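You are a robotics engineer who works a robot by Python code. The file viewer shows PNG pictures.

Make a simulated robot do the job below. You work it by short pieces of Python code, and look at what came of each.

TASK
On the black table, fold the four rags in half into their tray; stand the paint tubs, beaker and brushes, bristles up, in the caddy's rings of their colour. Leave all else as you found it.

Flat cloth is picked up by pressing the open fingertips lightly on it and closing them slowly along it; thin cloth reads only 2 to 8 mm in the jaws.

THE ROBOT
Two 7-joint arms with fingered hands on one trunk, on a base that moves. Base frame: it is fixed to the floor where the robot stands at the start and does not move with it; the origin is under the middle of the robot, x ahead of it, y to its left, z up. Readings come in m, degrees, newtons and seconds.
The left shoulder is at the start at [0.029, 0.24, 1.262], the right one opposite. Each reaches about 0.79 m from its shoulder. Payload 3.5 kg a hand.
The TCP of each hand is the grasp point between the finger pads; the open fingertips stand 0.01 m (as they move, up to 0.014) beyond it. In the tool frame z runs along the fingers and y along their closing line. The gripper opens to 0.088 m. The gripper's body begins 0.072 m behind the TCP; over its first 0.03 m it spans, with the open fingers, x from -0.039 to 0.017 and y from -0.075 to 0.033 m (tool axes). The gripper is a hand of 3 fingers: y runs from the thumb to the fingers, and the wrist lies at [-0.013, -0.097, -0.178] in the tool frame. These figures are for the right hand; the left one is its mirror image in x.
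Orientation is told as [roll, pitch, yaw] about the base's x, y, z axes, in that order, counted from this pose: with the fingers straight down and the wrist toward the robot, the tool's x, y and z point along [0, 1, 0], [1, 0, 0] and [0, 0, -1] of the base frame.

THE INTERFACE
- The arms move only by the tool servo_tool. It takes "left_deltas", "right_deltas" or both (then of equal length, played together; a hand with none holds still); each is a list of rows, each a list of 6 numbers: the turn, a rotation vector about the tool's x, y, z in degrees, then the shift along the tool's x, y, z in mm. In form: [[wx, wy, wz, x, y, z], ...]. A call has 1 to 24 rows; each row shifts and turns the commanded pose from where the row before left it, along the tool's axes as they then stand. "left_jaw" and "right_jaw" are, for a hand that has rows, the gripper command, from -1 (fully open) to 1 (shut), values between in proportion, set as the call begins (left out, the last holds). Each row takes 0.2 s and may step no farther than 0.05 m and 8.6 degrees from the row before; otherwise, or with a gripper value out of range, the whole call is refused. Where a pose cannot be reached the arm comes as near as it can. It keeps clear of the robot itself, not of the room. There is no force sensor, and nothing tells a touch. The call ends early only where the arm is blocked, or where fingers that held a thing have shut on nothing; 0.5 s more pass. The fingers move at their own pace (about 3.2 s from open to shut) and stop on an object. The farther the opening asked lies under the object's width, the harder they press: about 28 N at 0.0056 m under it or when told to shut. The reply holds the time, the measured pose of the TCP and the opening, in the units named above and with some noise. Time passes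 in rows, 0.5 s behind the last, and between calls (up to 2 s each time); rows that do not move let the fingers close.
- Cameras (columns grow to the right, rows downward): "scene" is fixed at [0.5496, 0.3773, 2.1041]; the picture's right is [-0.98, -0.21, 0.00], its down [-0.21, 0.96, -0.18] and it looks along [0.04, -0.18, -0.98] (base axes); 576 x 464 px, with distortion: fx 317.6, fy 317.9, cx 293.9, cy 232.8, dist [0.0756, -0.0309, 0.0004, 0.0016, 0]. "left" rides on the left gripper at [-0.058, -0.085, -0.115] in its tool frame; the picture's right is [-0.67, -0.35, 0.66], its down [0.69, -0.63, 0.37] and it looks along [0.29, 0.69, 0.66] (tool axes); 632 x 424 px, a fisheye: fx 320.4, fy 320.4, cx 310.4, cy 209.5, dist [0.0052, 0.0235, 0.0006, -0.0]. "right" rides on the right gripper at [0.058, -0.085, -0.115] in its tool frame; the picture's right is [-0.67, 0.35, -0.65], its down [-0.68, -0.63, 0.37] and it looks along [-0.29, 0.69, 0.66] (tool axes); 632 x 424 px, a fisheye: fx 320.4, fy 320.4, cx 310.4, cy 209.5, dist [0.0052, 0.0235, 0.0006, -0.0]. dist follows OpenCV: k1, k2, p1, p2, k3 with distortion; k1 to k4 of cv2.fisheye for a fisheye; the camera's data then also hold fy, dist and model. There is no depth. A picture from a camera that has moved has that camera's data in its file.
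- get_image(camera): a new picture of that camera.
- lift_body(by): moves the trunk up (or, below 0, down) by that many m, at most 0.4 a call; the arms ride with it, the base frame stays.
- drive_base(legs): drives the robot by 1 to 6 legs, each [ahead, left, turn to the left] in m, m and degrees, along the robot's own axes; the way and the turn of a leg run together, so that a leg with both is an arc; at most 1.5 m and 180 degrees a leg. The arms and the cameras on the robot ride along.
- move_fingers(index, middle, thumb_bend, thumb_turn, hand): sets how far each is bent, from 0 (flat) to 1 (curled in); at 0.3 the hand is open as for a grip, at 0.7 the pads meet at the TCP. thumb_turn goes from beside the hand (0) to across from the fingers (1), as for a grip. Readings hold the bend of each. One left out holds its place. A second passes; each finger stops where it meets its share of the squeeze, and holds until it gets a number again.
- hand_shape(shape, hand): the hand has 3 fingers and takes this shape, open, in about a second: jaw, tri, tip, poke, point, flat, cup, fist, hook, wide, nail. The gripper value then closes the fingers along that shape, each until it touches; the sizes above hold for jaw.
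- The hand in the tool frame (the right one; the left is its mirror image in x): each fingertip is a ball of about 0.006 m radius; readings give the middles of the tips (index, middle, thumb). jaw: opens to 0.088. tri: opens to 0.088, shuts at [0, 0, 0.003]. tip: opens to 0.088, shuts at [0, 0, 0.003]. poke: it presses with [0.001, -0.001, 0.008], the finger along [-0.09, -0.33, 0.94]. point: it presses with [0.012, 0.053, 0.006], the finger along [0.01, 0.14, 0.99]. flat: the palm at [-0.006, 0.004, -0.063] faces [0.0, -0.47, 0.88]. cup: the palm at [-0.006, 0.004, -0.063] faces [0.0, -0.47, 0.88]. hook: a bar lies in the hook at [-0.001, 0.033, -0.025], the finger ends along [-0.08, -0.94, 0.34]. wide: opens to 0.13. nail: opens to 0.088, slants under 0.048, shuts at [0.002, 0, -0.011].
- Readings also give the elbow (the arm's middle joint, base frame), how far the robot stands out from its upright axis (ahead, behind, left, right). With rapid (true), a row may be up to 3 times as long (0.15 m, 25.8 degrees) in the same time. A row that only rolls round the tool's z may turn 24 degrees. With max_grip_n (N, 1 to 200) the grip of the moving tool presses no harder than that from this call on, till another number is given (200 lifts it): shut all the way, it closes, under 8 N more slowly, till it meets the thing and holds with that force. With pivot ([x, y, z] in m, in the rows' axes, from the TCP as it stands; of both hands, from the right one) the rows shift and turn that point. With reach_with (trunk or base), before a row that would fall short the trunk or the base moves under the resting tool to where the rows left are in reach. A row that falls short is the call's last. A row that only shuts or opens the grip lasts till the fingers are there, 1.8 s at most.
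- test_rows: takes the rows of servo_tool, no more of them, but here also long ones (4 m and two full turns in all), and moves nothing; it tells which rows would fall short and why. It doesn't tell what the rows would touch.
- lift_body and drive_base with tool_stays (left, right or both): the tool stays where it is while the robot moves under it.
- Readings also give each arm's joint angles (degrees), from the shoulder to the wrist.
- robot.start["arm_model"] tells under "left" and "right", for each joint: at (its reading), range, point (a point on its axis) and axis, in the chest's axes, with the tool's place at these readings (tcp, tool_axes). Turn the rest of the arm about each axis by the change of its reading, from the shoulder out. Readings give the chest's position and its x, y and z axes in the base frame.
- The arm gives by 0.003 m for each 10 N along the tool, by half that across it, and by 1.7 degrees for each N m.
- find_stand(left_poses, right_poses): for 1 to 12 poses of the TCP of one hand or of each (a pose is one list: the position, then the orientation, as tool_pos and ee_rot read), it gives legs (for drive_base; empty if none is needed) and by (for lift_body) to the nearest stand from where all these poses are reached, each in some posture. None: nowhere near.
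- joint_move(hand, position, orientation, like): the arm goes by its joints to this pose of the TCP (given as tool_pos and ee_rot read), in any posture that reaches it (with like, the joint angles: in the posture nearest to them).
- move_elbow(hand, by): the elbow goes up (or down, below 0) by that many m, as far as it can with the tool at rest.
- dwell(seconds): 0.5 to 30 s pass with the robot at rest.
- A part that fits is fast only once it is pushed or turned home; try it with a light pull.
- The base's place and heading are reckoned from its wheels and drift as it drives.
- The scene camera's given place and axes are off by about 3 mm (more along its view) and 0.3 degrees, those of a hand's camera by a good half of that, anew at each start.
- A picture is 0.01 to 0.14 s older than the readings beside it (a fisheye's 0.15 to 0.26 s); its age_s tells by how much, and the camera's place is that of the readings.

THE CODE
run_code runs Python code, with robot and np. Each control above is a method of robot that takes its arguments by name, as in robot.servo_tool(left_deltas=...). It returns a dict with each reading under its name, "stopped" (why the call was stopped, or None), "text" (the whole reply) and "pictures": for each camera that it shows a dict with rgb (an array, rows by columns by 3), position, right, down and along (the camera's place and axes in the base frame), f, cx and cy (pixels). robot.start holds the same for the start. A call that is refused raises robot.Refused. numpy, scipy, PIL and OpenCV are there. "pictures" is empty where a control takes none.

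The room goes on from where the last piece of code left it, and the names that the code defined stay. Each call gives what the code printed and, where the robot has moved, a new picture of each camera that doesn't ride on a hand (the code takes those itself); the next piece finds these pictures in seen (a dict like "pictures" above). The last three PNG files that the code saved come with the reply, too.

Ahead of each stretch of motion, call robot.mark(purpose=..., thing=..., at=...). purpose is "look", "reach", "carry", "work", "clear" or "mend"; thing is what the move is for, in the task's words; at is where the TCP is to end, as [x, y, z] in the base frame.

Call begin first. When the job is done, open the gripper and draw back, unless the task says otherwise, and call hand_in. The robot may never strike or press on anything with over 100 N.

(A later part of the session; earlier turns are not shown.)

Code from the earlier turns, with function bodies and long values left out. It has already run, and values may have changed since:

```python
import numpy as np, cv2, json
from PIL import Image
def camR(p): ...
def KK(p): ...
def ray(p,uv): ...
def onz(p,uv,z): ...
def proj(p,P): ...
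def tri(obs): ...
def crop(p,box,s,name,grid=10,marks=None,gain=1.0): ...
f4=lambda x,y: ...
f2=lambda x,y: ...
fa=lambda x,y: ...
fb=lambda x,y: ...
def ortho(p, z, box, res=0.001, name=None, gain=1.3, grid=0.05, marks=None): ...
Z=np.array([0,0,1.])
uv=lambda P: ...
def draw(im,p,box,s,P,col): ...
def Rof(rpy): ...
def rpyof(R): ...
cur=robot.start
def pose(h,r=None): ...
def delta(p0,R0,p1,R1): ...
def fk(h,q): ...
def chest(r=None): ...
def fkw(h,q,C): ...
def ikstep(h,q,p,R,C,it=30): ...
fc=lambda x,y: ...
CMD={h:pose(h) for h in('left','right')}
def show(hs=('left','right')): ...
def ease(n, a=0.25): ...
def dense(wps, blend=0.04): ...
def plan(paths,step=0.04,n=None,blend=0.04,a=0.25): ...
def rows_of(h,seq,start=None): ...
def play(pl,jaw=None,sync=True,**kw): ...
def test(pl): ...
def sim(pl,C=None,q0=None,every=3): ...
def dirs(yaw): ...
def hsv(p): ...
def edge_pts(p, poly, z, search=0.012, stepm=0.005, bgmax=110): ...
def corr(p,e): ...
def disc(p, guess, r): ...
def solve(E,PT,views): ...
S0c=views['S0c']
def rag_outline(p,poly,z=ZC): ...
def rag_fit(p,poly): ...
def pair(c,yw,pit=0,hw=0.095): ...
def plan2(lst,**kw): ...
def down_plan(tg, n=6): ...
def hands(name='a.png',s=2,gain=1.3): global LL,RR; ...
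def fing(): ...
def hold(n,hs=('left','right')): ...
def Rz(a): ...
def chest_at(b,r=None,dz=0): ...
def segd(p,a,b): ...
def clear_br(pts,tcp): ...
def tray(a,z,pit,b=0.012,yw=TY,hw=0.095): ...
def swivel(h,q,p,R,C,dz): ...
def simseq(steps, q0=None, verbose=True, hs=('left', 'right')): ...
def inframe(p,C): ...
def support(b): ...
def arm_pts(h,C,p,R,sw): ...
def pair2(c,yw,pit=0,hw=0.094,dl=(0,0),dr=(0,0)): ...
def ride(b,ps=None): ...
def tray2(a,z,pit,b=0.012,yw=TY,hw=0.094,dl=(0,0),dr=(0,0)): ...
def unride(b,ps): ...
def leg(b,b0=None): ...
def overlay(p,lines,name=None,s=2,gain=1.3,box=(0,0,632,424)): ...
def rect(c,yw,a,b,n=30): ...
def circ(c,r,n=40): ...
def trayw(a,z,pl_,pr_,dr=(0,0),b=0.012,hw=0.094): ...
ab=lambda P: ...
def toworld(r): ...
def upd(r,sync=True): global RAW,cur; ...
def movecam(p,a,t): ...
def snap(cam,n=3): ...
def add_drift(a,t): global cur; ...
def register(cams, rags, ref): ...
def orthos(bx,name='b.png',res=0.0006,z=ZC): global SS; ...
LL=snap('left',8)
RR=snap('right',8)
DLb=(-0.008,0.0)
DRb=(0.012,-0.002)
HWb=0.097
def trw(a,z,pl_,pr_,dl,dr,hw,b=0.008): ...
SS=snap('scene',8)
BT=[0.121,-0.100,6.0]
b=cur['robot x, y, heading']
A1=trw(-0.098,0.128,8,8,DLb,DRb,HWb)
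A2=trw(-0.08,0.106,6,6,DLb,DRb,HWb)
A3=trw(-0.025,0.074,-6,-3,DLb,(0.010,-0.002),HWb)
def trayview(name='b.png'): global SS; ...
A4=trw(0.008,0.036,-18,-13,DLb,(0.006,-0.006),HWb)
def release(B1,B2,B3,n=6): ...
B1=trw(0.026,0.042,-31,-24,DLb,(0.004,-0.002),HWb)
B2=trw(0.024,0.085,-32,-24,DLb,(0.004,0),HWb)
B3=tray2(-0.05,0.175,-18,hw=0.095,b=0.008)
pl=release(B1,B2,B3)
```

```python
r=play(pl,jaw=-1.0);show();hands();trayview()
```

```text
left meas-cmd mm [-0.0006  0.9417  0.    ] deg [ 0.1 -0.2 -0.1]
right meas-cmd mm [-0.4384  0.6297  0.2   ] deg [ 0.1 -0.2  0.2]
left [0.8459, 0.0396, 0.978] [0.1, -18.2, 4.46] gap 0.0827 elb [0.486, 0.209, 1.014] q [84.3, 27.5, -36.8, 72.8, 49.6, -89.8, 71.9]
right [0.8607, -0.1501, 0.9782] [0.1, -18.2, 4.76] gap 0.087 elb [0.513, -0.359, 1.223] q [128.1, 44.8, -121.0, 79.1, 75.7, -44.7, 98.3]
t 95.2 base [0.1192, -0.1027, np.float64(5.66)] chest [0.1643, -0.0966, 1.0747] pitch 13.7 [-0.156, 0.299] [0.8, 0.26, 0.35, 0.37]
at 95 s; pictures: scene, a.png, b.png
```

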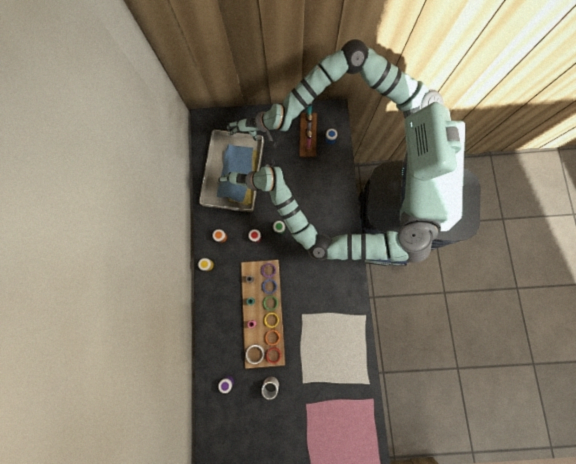

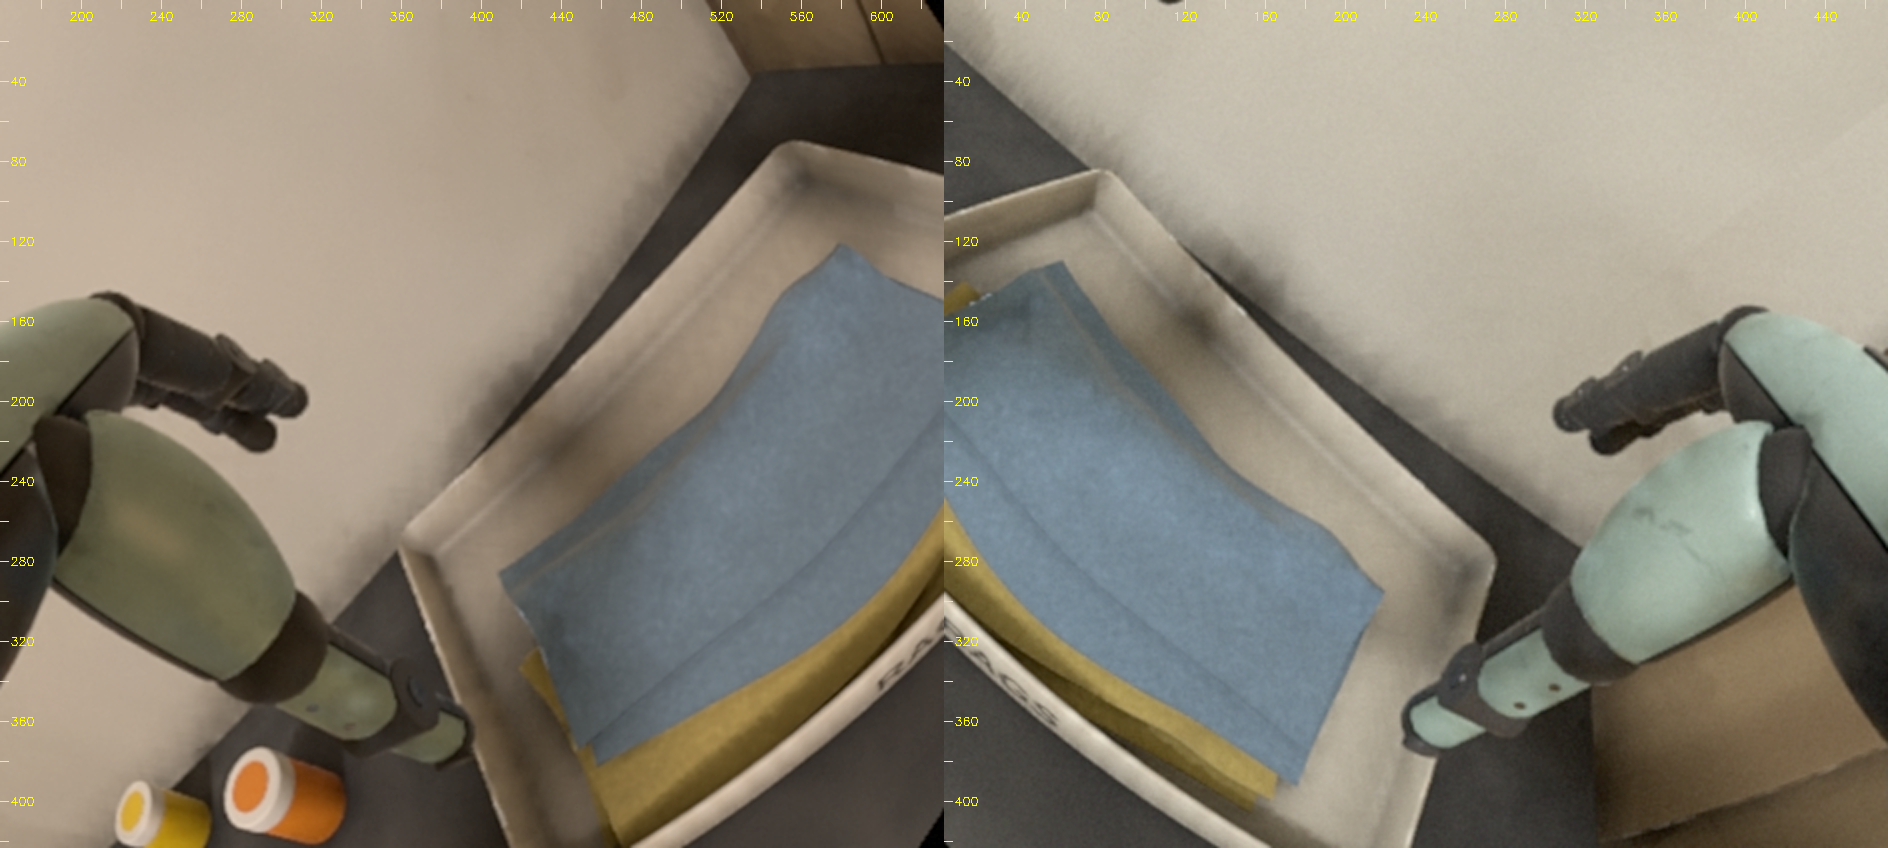

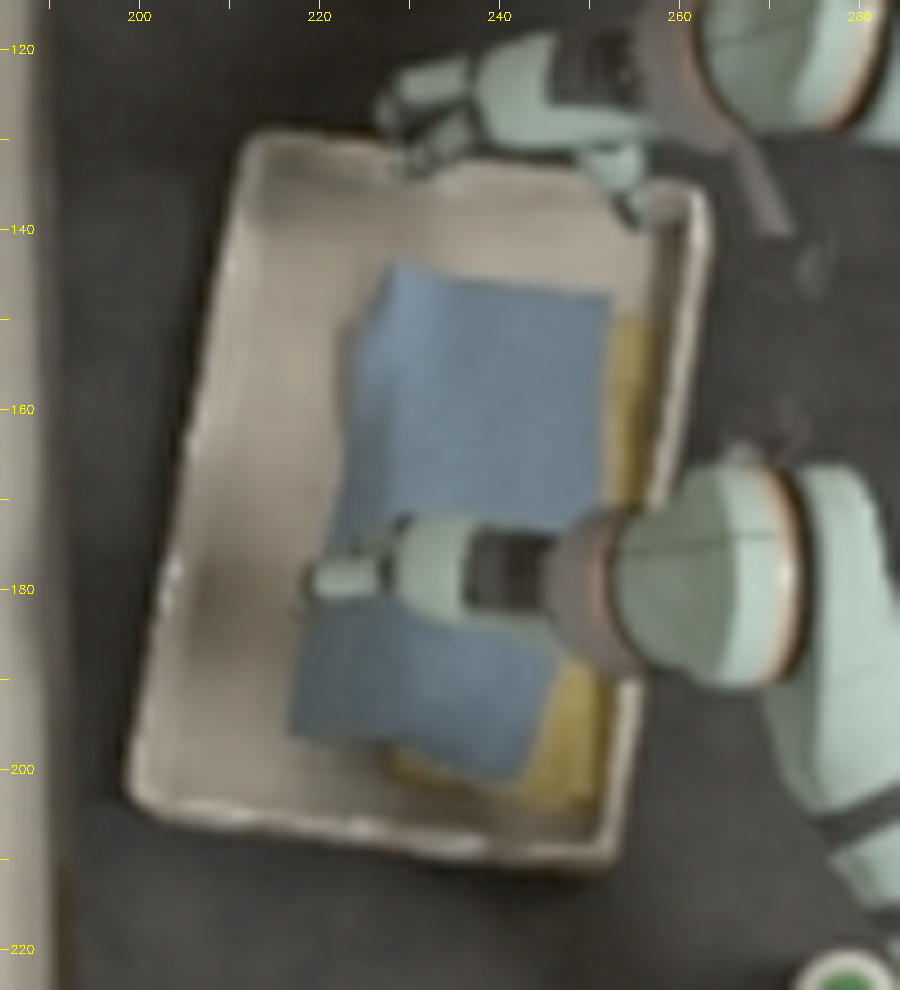

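```python
cw=np.array([0.350,0.553,0]);yww=11.4;eu_,ev_=dirs(yww)
robot.mark(purpose='reach',thing='white rag',at=[0.347,0.552,0.807])
BW=[-0.128,0.425,13.0]
hov=pair(cw-0.003*eu_+0.89*Z,yww,-1.4,hw=0.092)
simseq([('drive',BW,ride(BW)),('hov',BW,hov)])
r=upd(robot.drive_base(legs=[leg(BW)]));show()
Lc2=snap('left',5);Rc2=snap('right',5);S8=snap('scene',8)
pl=plan2([hov],step=0.045);test(pl)
r=play(pl);show();hands()
reg=register([LL,RR],['white'],S0c)
crop(S8,(185,115,285,225),9,'b.png',gain=1.4,grid=10)
Image.fromarray(np.vstack([crop(Lc2,(0,0,632,424),2,None,gain=1.3,grid=20),crop(Rc2,(0,0,632,424),2,None,gain=1.3,grid=20)])).save('c.png')
```

```text
drive l elb [0.201 0.78  1.012] wr [0.428 0.64  1.117] q [ 85.  27. -37.  72.  49. -90.  72.] brush 0.298 err 0.000 minz 1.011 minv 0.136
drive r elb [0.301 0.223 1.22 ] wr [0.473 0.429 1.117] q [ 128.   45. -121.   79.   76.  -45.   98.] brush 0.134 err 0.000 minz 1.220 minv -0.416
hov l elb [0.114 0.853 0.916] wr [0.227 0.635 1.065] q [  59.   37.  -34.  127.   87. -142.  117.] brush 0.825 err 0.000 minz 0.916 minv 0.705
hov r elb [0.279 0.218 1.26 ] wr [0.269 0.43  1.065] q [ 137.   47. -123.  126.   77.  -66.  139.] brush 0.548 err 0.000 minz 1.230 minv 0.111
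left [0.5808, 0.6521, 0.9781] [0.1, -18.2, 11.26] gap 0.0827 elb [0.202, 0.779, 1.014] q [84.2, 27.5, -36.8, 72.9, 49.6, -89.8, 71.9]
right [0.6182, 0.4653, 0.9782] [0.2, -18.2, 11.56] gap 0.087 elb [0.298, 0.217, 1.223] q [128.2, 44.8, -121.1, 79.2, 75.7, -44.8, 98.4]
t 98.7 base [-0.1242, 0.4293, np.float64(12.56)] chest [-0.0796, 0.4359, 1.0747] pitch 13.7 [-0.157, 0.298] [0.8, 0.25, 0.35, 0.37]
every row is in reach
left fingertips at the last pose, as now bent (base frame): [[0.384, 0.648, 0.889], [0.381, 0.663, 0.888], [0.284, 0.634, 0.887]]
right fingertips at the last pose, as now bent (base frame): [[0.414, 0.477, 0.888], [0.421, 0.463, 0.888], [0.321, 0.453, 0.888]]
left meas-cmd mm [ 0.4253  1.208  -0.7   ] deg [-0.1 -0.2 -0.2]
right meas-cmd mm [0.0563 1.5779 0.2   ] deg [-0.3  0.   0.1]
left [0.3293, 0.6438, 0.8893] [-0.1, -1.6, 11.16] gap 0.0827 elb [0.114, 0.861, 0.927] q [59.3, 40.3, -35.2, 128.7, 86.8, -139.7, 117.6]
right [0.3653, 0.4638, 0.8902] [-0.3, -1.3, 11.46] gap 0.087 elb [0.275, 0.22, 1.263] q [137.1, 45.3, -122.7, 125.7, 78.1, -65.6, 138.7]
t 101.3 base [-0.1242, 0.4293, np.float64(12.56)] chest [-0.0814, 0.4373, 1.075] pitch 13.6 [-0.157, 0.298] [0.55, 0.25, 0.45, 0.36]
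n [('white', array([25,  0,  3, 46])), ('white', array([ 5,  0, 23, 47]))] shift mm/deg [ 0.174   1.3907 -0.0114] rms 0.46
at 101 s; pictures: scene, a.png, b.png, c.png
```

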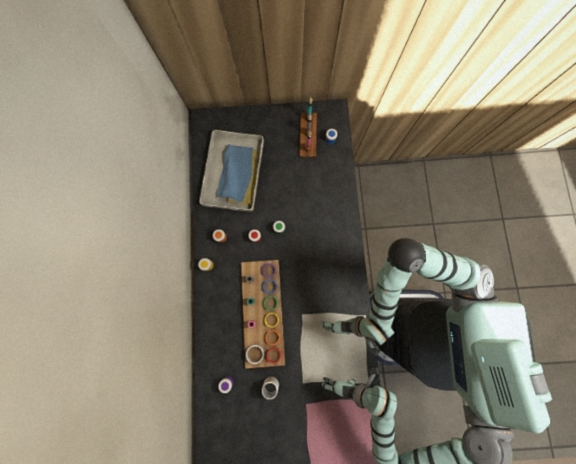

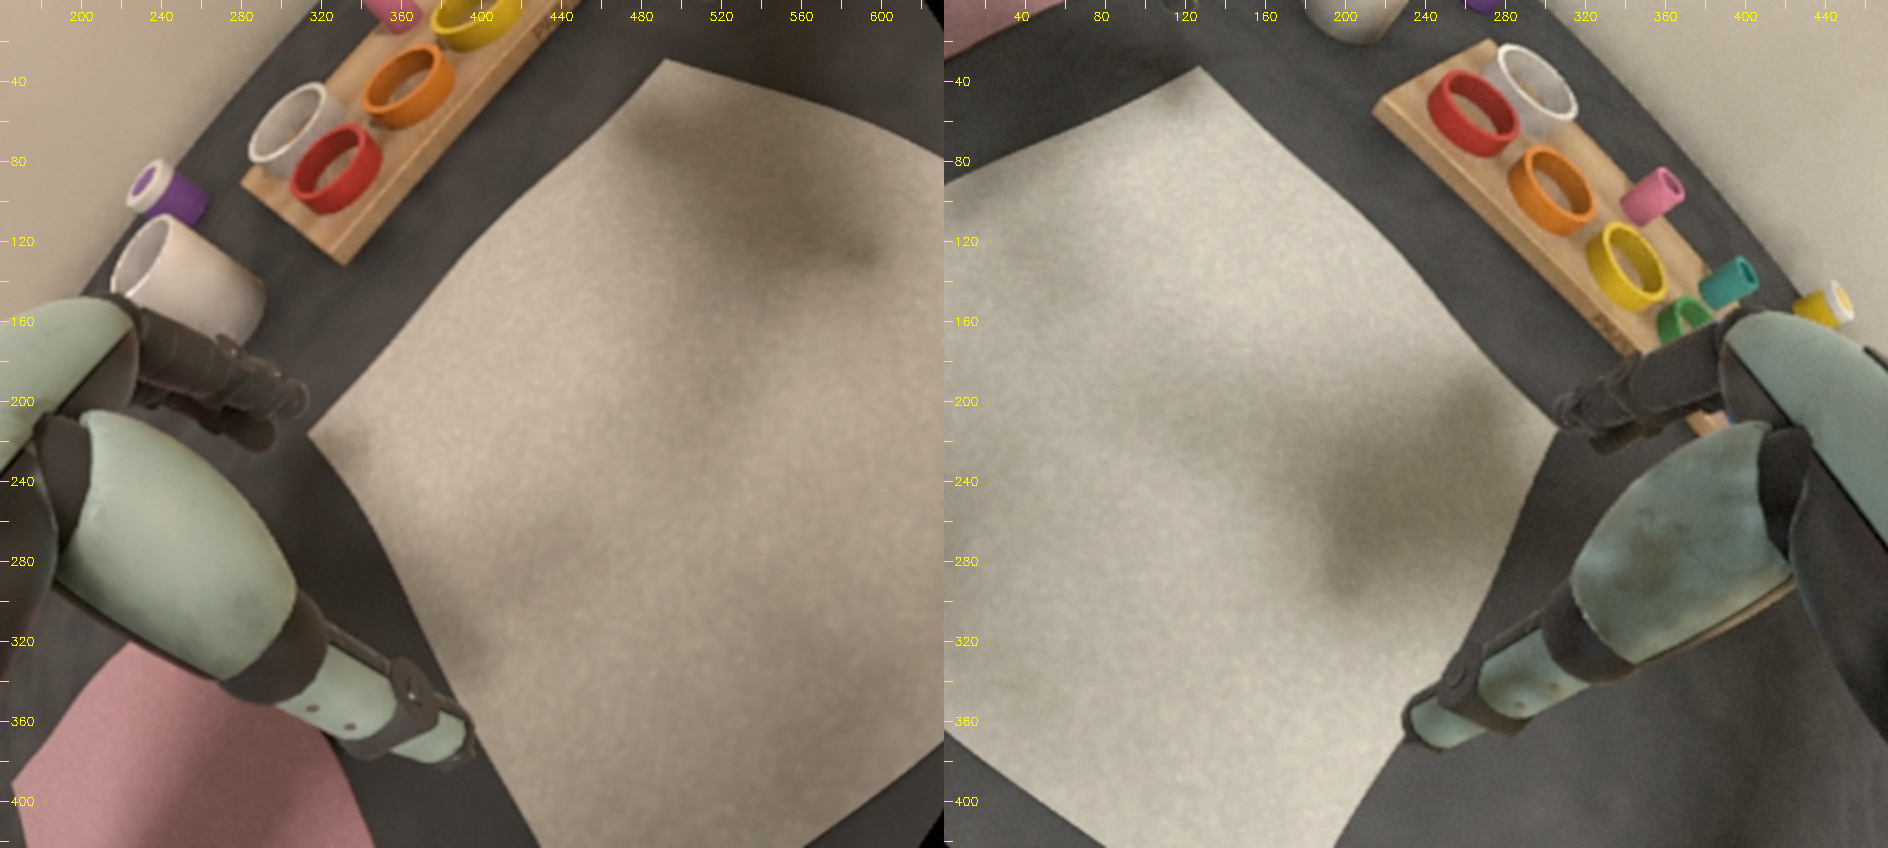

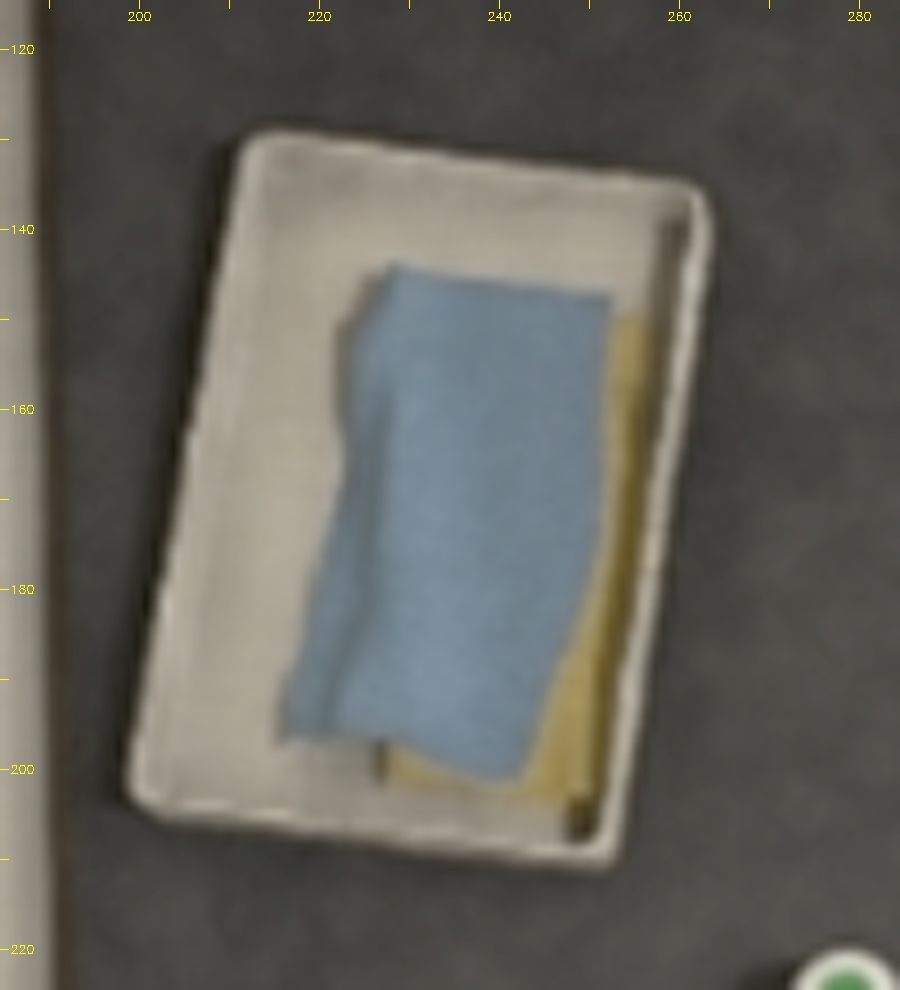

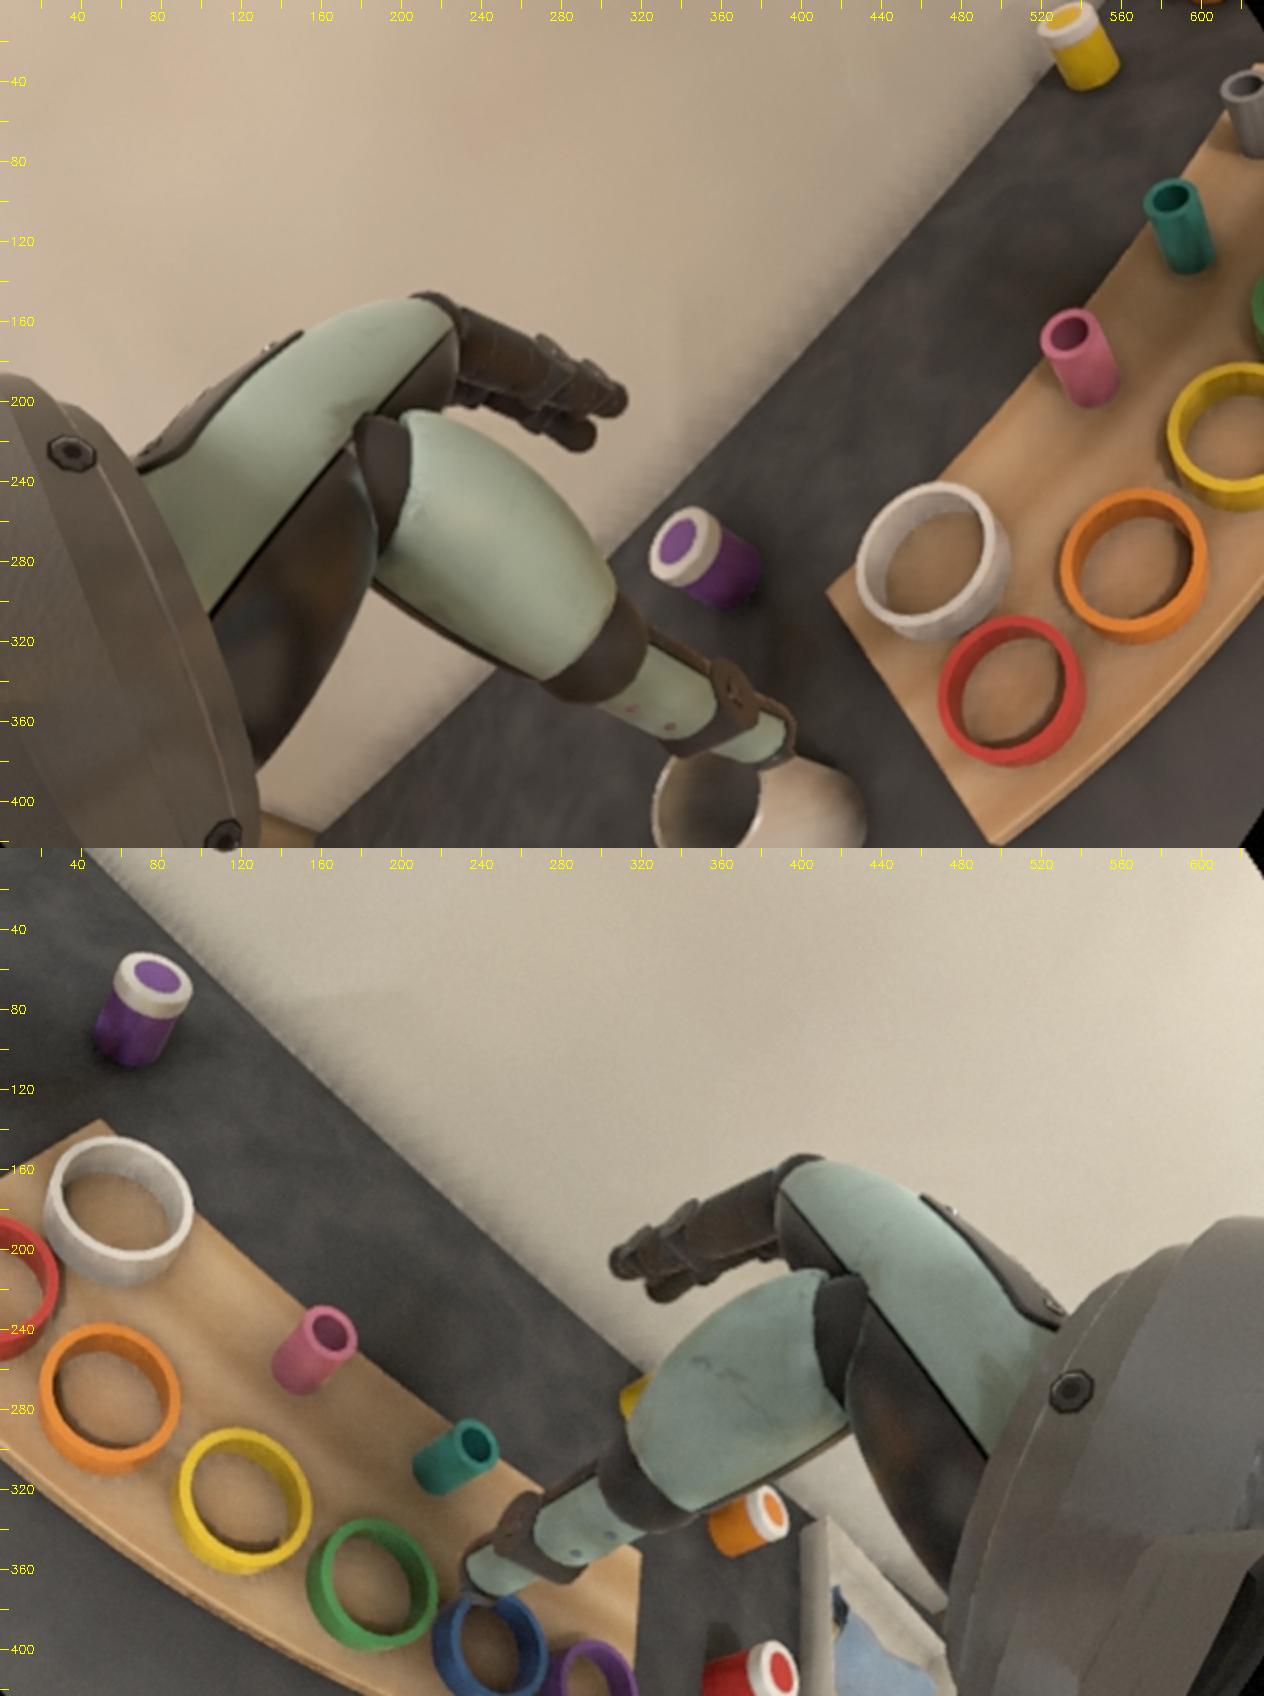

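```python
add_drift(*reg);Lc2=movecam(Lc2,*reg);Rc2=movecam(Rc2,*reg);Lc3,Rc3=LL,RR;Lc3=movecam(Lc3,*reg);Rc3=movecam(Rc3,*reg)
r=upd(robot.move_elbow(hand='left',by=0.09),sync=False)
low=pair(cw-0.003*eu_+0.8072*Z,yww,-1.4,hw=0.091)
pl=down_plan(low,6);o=sim(pl,every=5)
r=play(pl,jaw=-1.0);fing()
r=play(hold(2),jaw=1.0,max_grip_n=15);print(cur['t']);fing()
hands();orthos((0.17,0.53,0.37,0.74))
for h in('left','right'):
    p,R=pose(h);print(h,np.array(cur[h+'_fingertips'])@R.T+p)
```

```text
drift now 0.24 [-0.0023  0.0001  0.    ]
left 0 tcp [0.329 0.643 0.865] elb [0.123 0.9   0.997] v 0.825 q [  71.   53.  -56.  128.   79. -117.  119.] err 0.0000
left 5 tcp [0.329 0.642 0.807] elb [0.109 0.895 0.959] v 0.825 q [  64.   50.  -59.  125.   66. -110.  116.] err 0.0000
right 0 tcp [0.365 0.463 0.865] elb [0.29  0.229 1.244] v 0.135 q [ 133.   44. -124.  125.   73.  -66.  143.] err 0.0000
right 5 tcp [0.365 0.463 0.807] elb [0.31  0.246 1.199] v 0.145 q [ 124.   39. -125.  123.   64.  -69.  150.] err 0.0000
left meas-cmd mm [-0.2724  0.9883  2.1   ] deg [-0.2 -0.2 -0.3]
right meas-cmd mm [-0.646   1.3976  1.7   ] deg [-0.3  0.1  0. ]
L [[-0.005, 0.0508, 0.0021], [0.0105, 0.0504, 0.0029], [-0.0002, -0.0498, 0.0008]] [0.3, 0.3, 0.32, 0.98] 0.086 
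R [[0.0045, 0.0454, 0.0026], [-0.0097, 0.05, 0.0029], [0.0005, -0.0506, 0.001]] [0.32, 0.3, 0.3, 0.97] 0.087
left meas-cmd mm [-2.3724 -0.3117  3.7   ] deg [-0.3  0.5 -0.4]
right meas-cmd mm [-0.046   1.5976  1.6   ] deg [-0.3 -0.3  0. ]
107.6
L [[-0.0046, 0.0048, 0.0], [0.0097, 0.0212, 0.0027], [0.001, -0.0318, 0.0025]] [0.72, 0.57, 0.48, 1.0] 0.0347 
R [[0.0046, 0.0123, 0.0026], [-0.0093, 0.0101, 0.0016], [0.0021, -0.0031, -0.001]] [0.66, 0.67, 0.65, 1.0] 0.016
left [[0.3323 0.6377 0.811 ]
 [0.3457 0.6549 0.8085]
 [0.2953 0.6362 0.8079]]
right [[0.3762 0.4717 0.8065]
 [0.3768 0.4577 0.8075]
 [0.3615 0.4662 0.8097]]
at 109 s; pictures: scene, a.png, b.png
```

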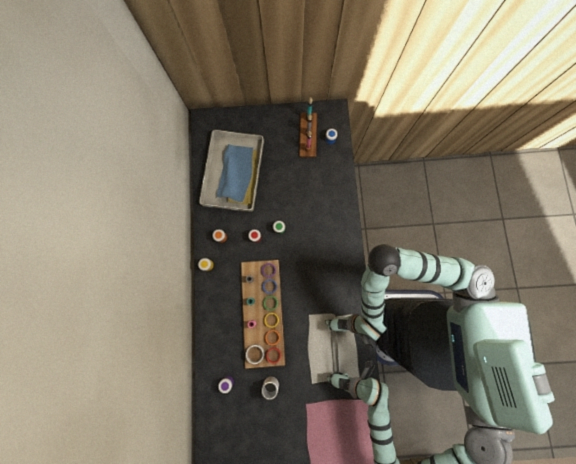

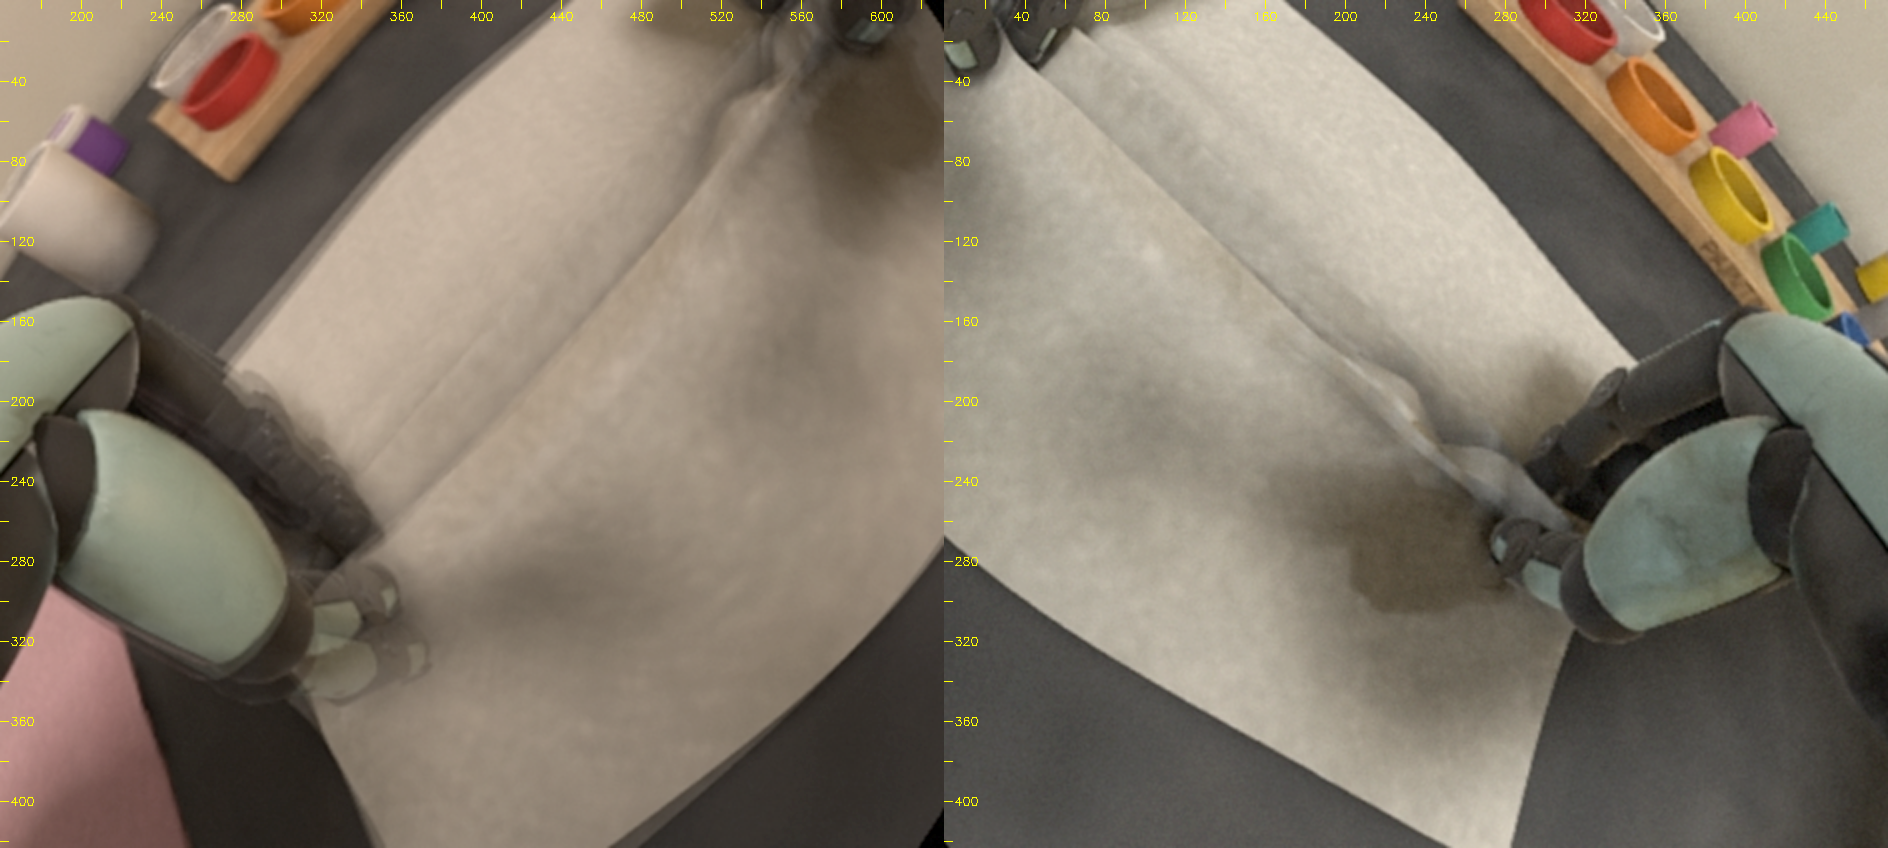

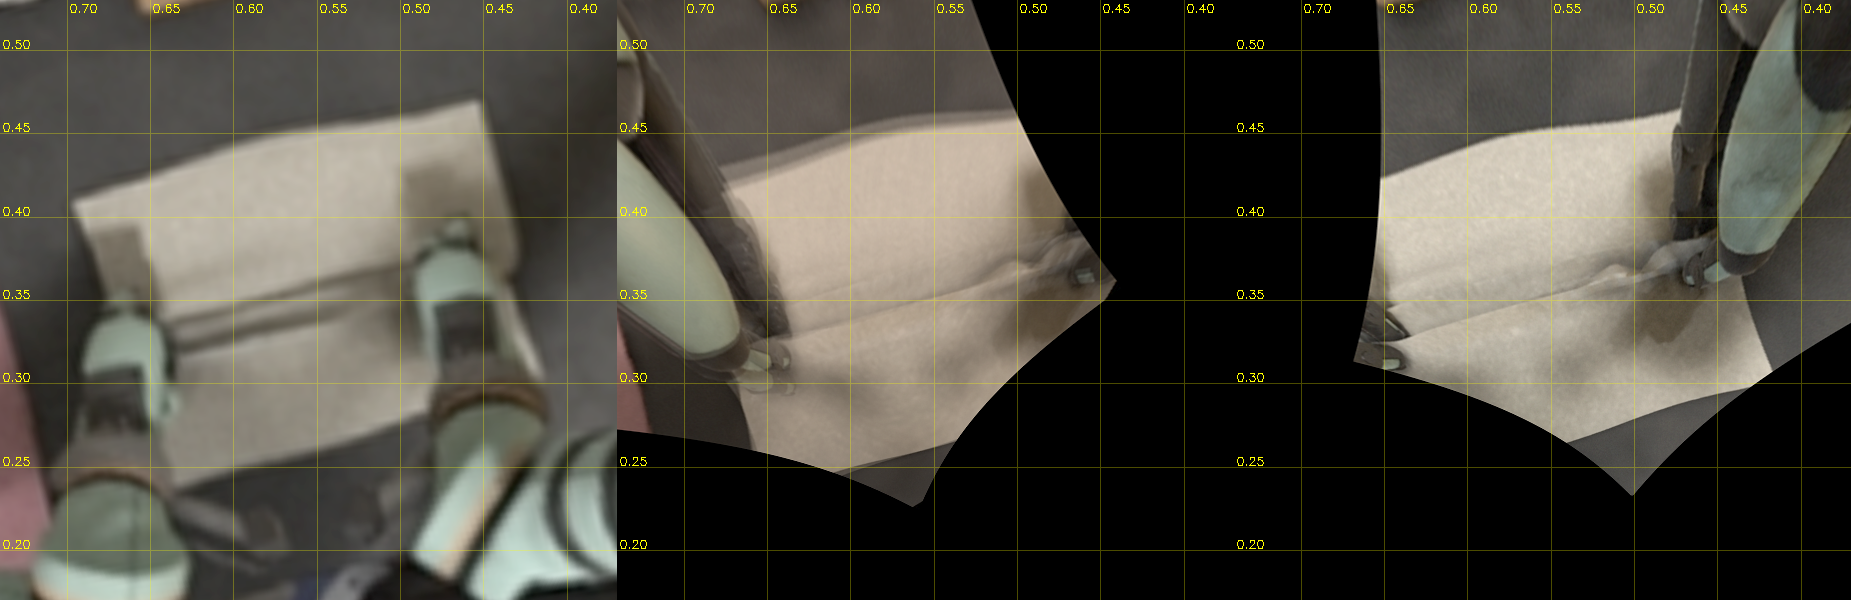

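```python
low=pair(cw-0.003*eu_+0.809*Z,yww,-1.4,hw=0.091)
r=play({h:[low[h]]*4 for h in low},jaw=1.0);print(cur['t']);fing()
hands();orthos((0.17,0.53,0.37,0.74))
for h in('left','right'):
    p,R=pose(h);print(h,np.array(cur[h+'_fingertips'])@R.T+p)
```

```text
left meas-cmd mm [0.6276 1.1883 2.2   ] deg [-0.2 -0.2  0. ]
right meas-cmd mm [0.154  1.3976 0.8   ] deg [-0.3 -0.1  0. ]
110.1
L [[-0.0044, -0.0038, 0.0015], [0.0093, 0.0027, 0.0018], [-0.0001, -0.0154, 0.0025]] [0.72, 0.71, 0.6, 1.0] 0.0027 
R [[0.0046, 0.0107, 0.0023], [-0.0099, 0.0079, 0.0034], [0.0017, -0.0028, -0.0001]] [0.67, 0.69, 0.67, 1.0] 0.0096
left [[0.3269 0.6377 0.8096]
 [0.3306 0.6525 0.8094]
 [0.3147 0.6397 0.8083]]
right [[0.3748 0.4712 0.8077]
 [0.375  0.4565 0.8066]
 [0.3621 0.4657 0.8098]]
at 110 s; pictures: scene, a.png, b.png
```

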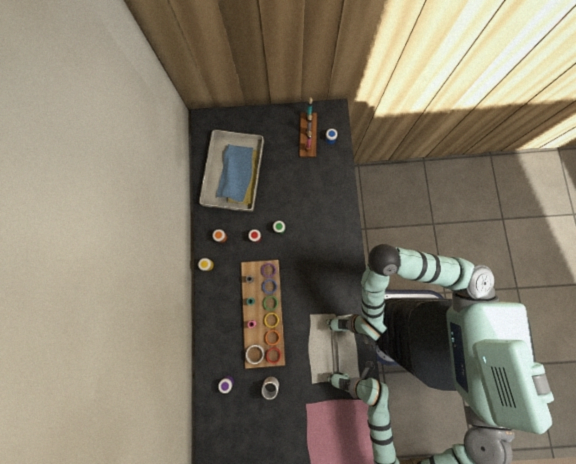

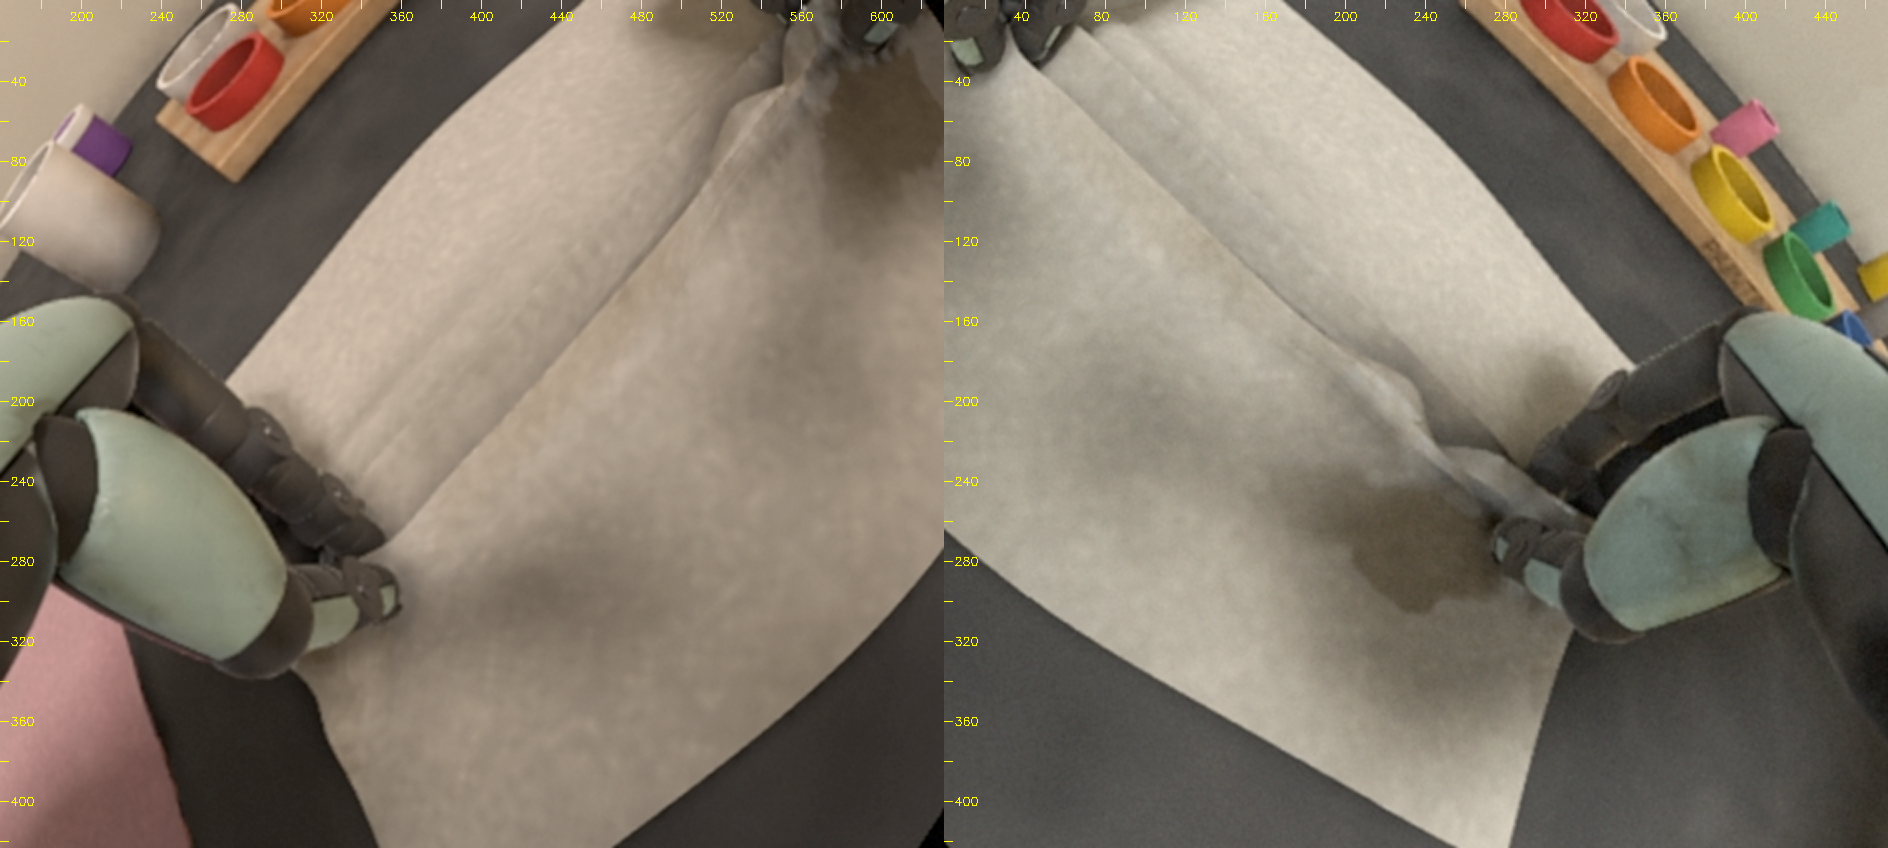

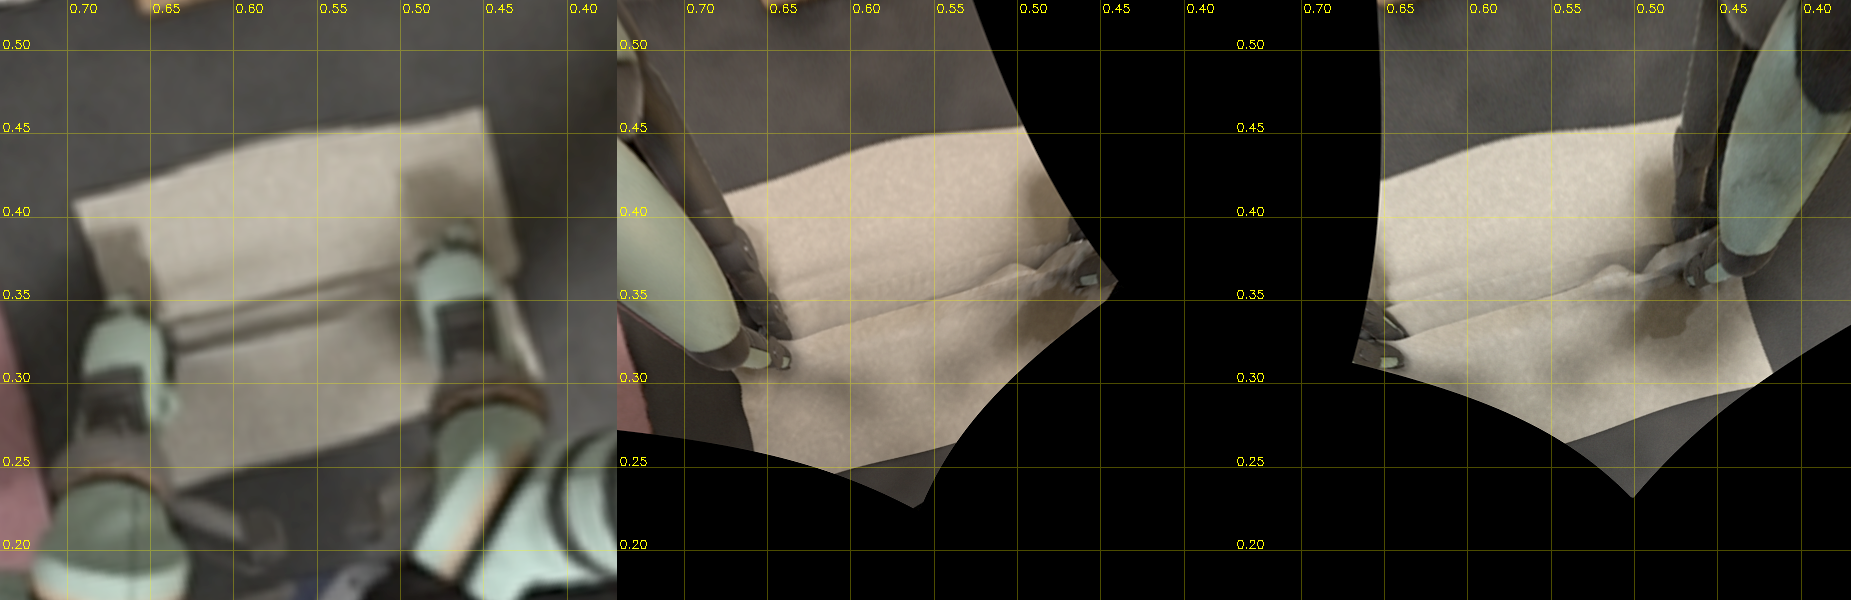

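```python
robot.mark(purpose='work',thing='white rag',at=[0.53,0.58,0.99])
DLw=(0.006,0.0);DRw=(-0.002,-0.003);HWw=0.093
w1=pair2(cw-0.003*eu_+0.85*Z,yww,-3,hw=0.092,dl=(0.003,0),dr=(-0.001,0))
r=play(plan2([w1],step=0.012));fing();hands()
```

```text
left meas-cmd mm [-0.3155  0.6151 -0.1   ] deg [-0.3  0.  -0.1]
right meas-cmd mm [0.0366 1.9756 0.4   ] deg [-0.   0.   0.2]
L [[-0.0041, -0.0033, 0.0017], [0.0086, 0.0001, 0.0011], [0.0003, -0.0143, 0.0018]] [0.72, 0.72, 0.62, 1.0] 0.0011 
R [[0.0046, 0.0107, 0.0023], [-0.0082, 0.0079, 0.0029], [0.0017, -0.0028, -0.0001]] [0.67, 0.69, 0.68, 1.0] 0.0086
at 112 s; pictures: scene, a.png
```

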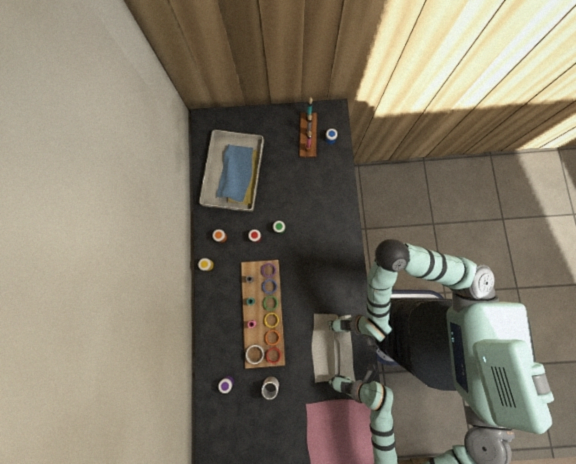

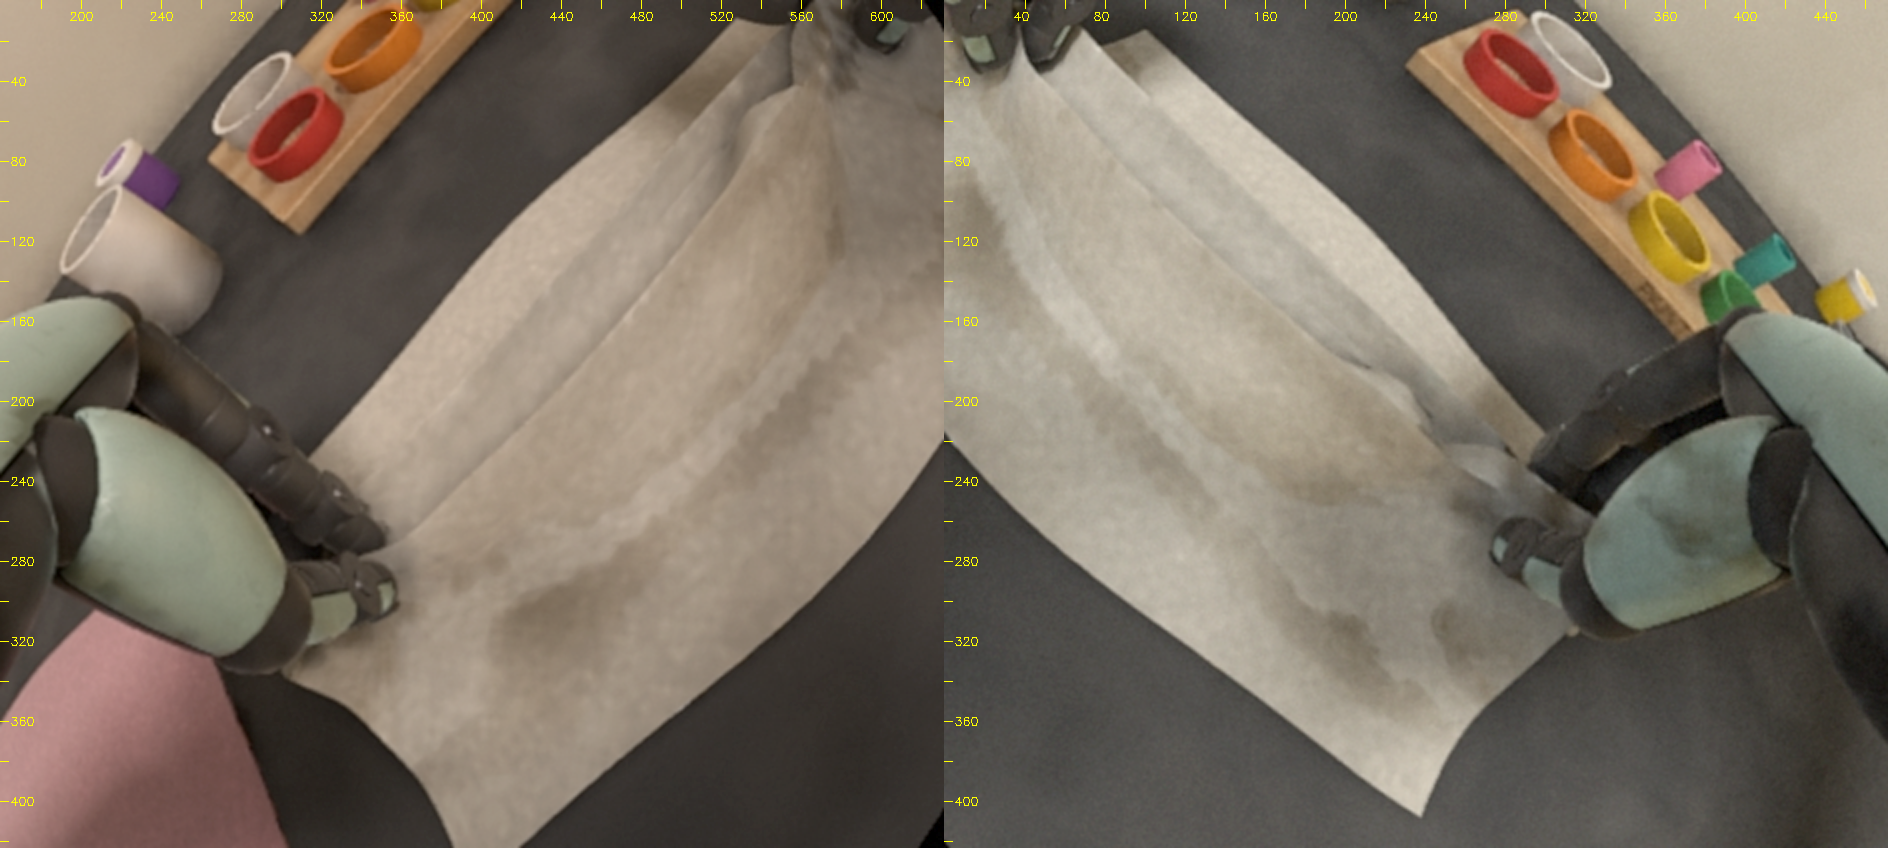

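```python
car=trw(-0.11,0.205,-3,-3,DLw,DRw,HWw)
pre=unride(BT,car)
w2=pair2(cw+0.03*eu_+0.965*Z,11.4,-5,hw=HWw,dl=DLw,dr=DRw)
b=cur['robot x, y, heading']
simseq([('w2',b,w2),('pre',b,pre),('drive',BT,car)])
pl=plan2([w2,pre],step=0.03,blend=0.05);test(pl)
r=play(pl);fing();hands('c.png')
if not r['stopped'] and min(cur['left_finger_gap'],cur['right_finger_gap'])>=0:
    pass
```

```text
w2 l elb [0.142 0.894 1.056] wr [0.255 0.642 1.134] q [  83.   54.  -50.  122.   91. -120.  115.] brush 0.859 err 0.000 minz 0.993 minv 0.814
w2 r elb [0.263 0.189 1.281] wr [0.289 0.433 1.131] q [ 140.   53. -117.  122.   86.  -68.  126.] brush 0.549 err 0.000 minz 1.229 minv 0.104
pre l elb [0.209 0.793 1.076] wr [0.421 0.631 1.181] q [  95.   33.  -46.   73.   80. -106.   82.] brush 0.817 err 0.000 minz 1.055 minv 0.698
pre r elb [0.29  0.195 1.241] wr [0.454 0.422 1.178] q [ 130.   51. -113.   83.  103.  -60.   82.] brush 0.541 err 0.000 minz 1.241 minv 0.093
drive l elb [0.493 0.222 1.076] wr [0.686 0.036 1.181] q [  95.   33.  -46.   73.   80. -106.   82.] brush 0.260 err 0.000 minz 1.076 minv 0.069
drive r elb [ 0.505 -0.382  1.241] wr [ 0.695 -0.175  1.178] q [ 130.   51. -113.   83.  103.  -60.   82.] brush 0.140 err 0.000 minz 1.241 minv -0.512
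every row is in reach
left fingertips at the last pose, as now bent (base frame): [[0.53, 0.633, 1.007], [0.531, 0.645, 1.007], [0.519, 0.635, 1.005]]
right fingertips at the last pose, as now bent (base frame): [[0.57, 0.461, 1.004], [0.569, 0.446, 1.003], [0.556, 0.455, 1.005]]
left meas-cmd mm [-0.4945 -0.1244  0.5   ] deg [-0.1  0.2 -0. ]
right meas-cmd mm [-0.1817  1.2167  0.3   ] deg [ 0.1  0.  -0.1]
L [[-0.0041, -0.0033, 0.0017], [0.0086, 0.0001, 0.0011], [0.0003, -0.0143, 0.0018]] [0.72, 0.72, 0.62, 1.0] 0.0011 
R [[0.0046, 0.0107, 0.0023], [-0.0082, 0.0079, 0.0029], [0.0017, -0.0028, -0.0001]] [0.67, 0.68, 0.68, 1.0] 0.0086
at 116 s; pictures: scene, c.png
```

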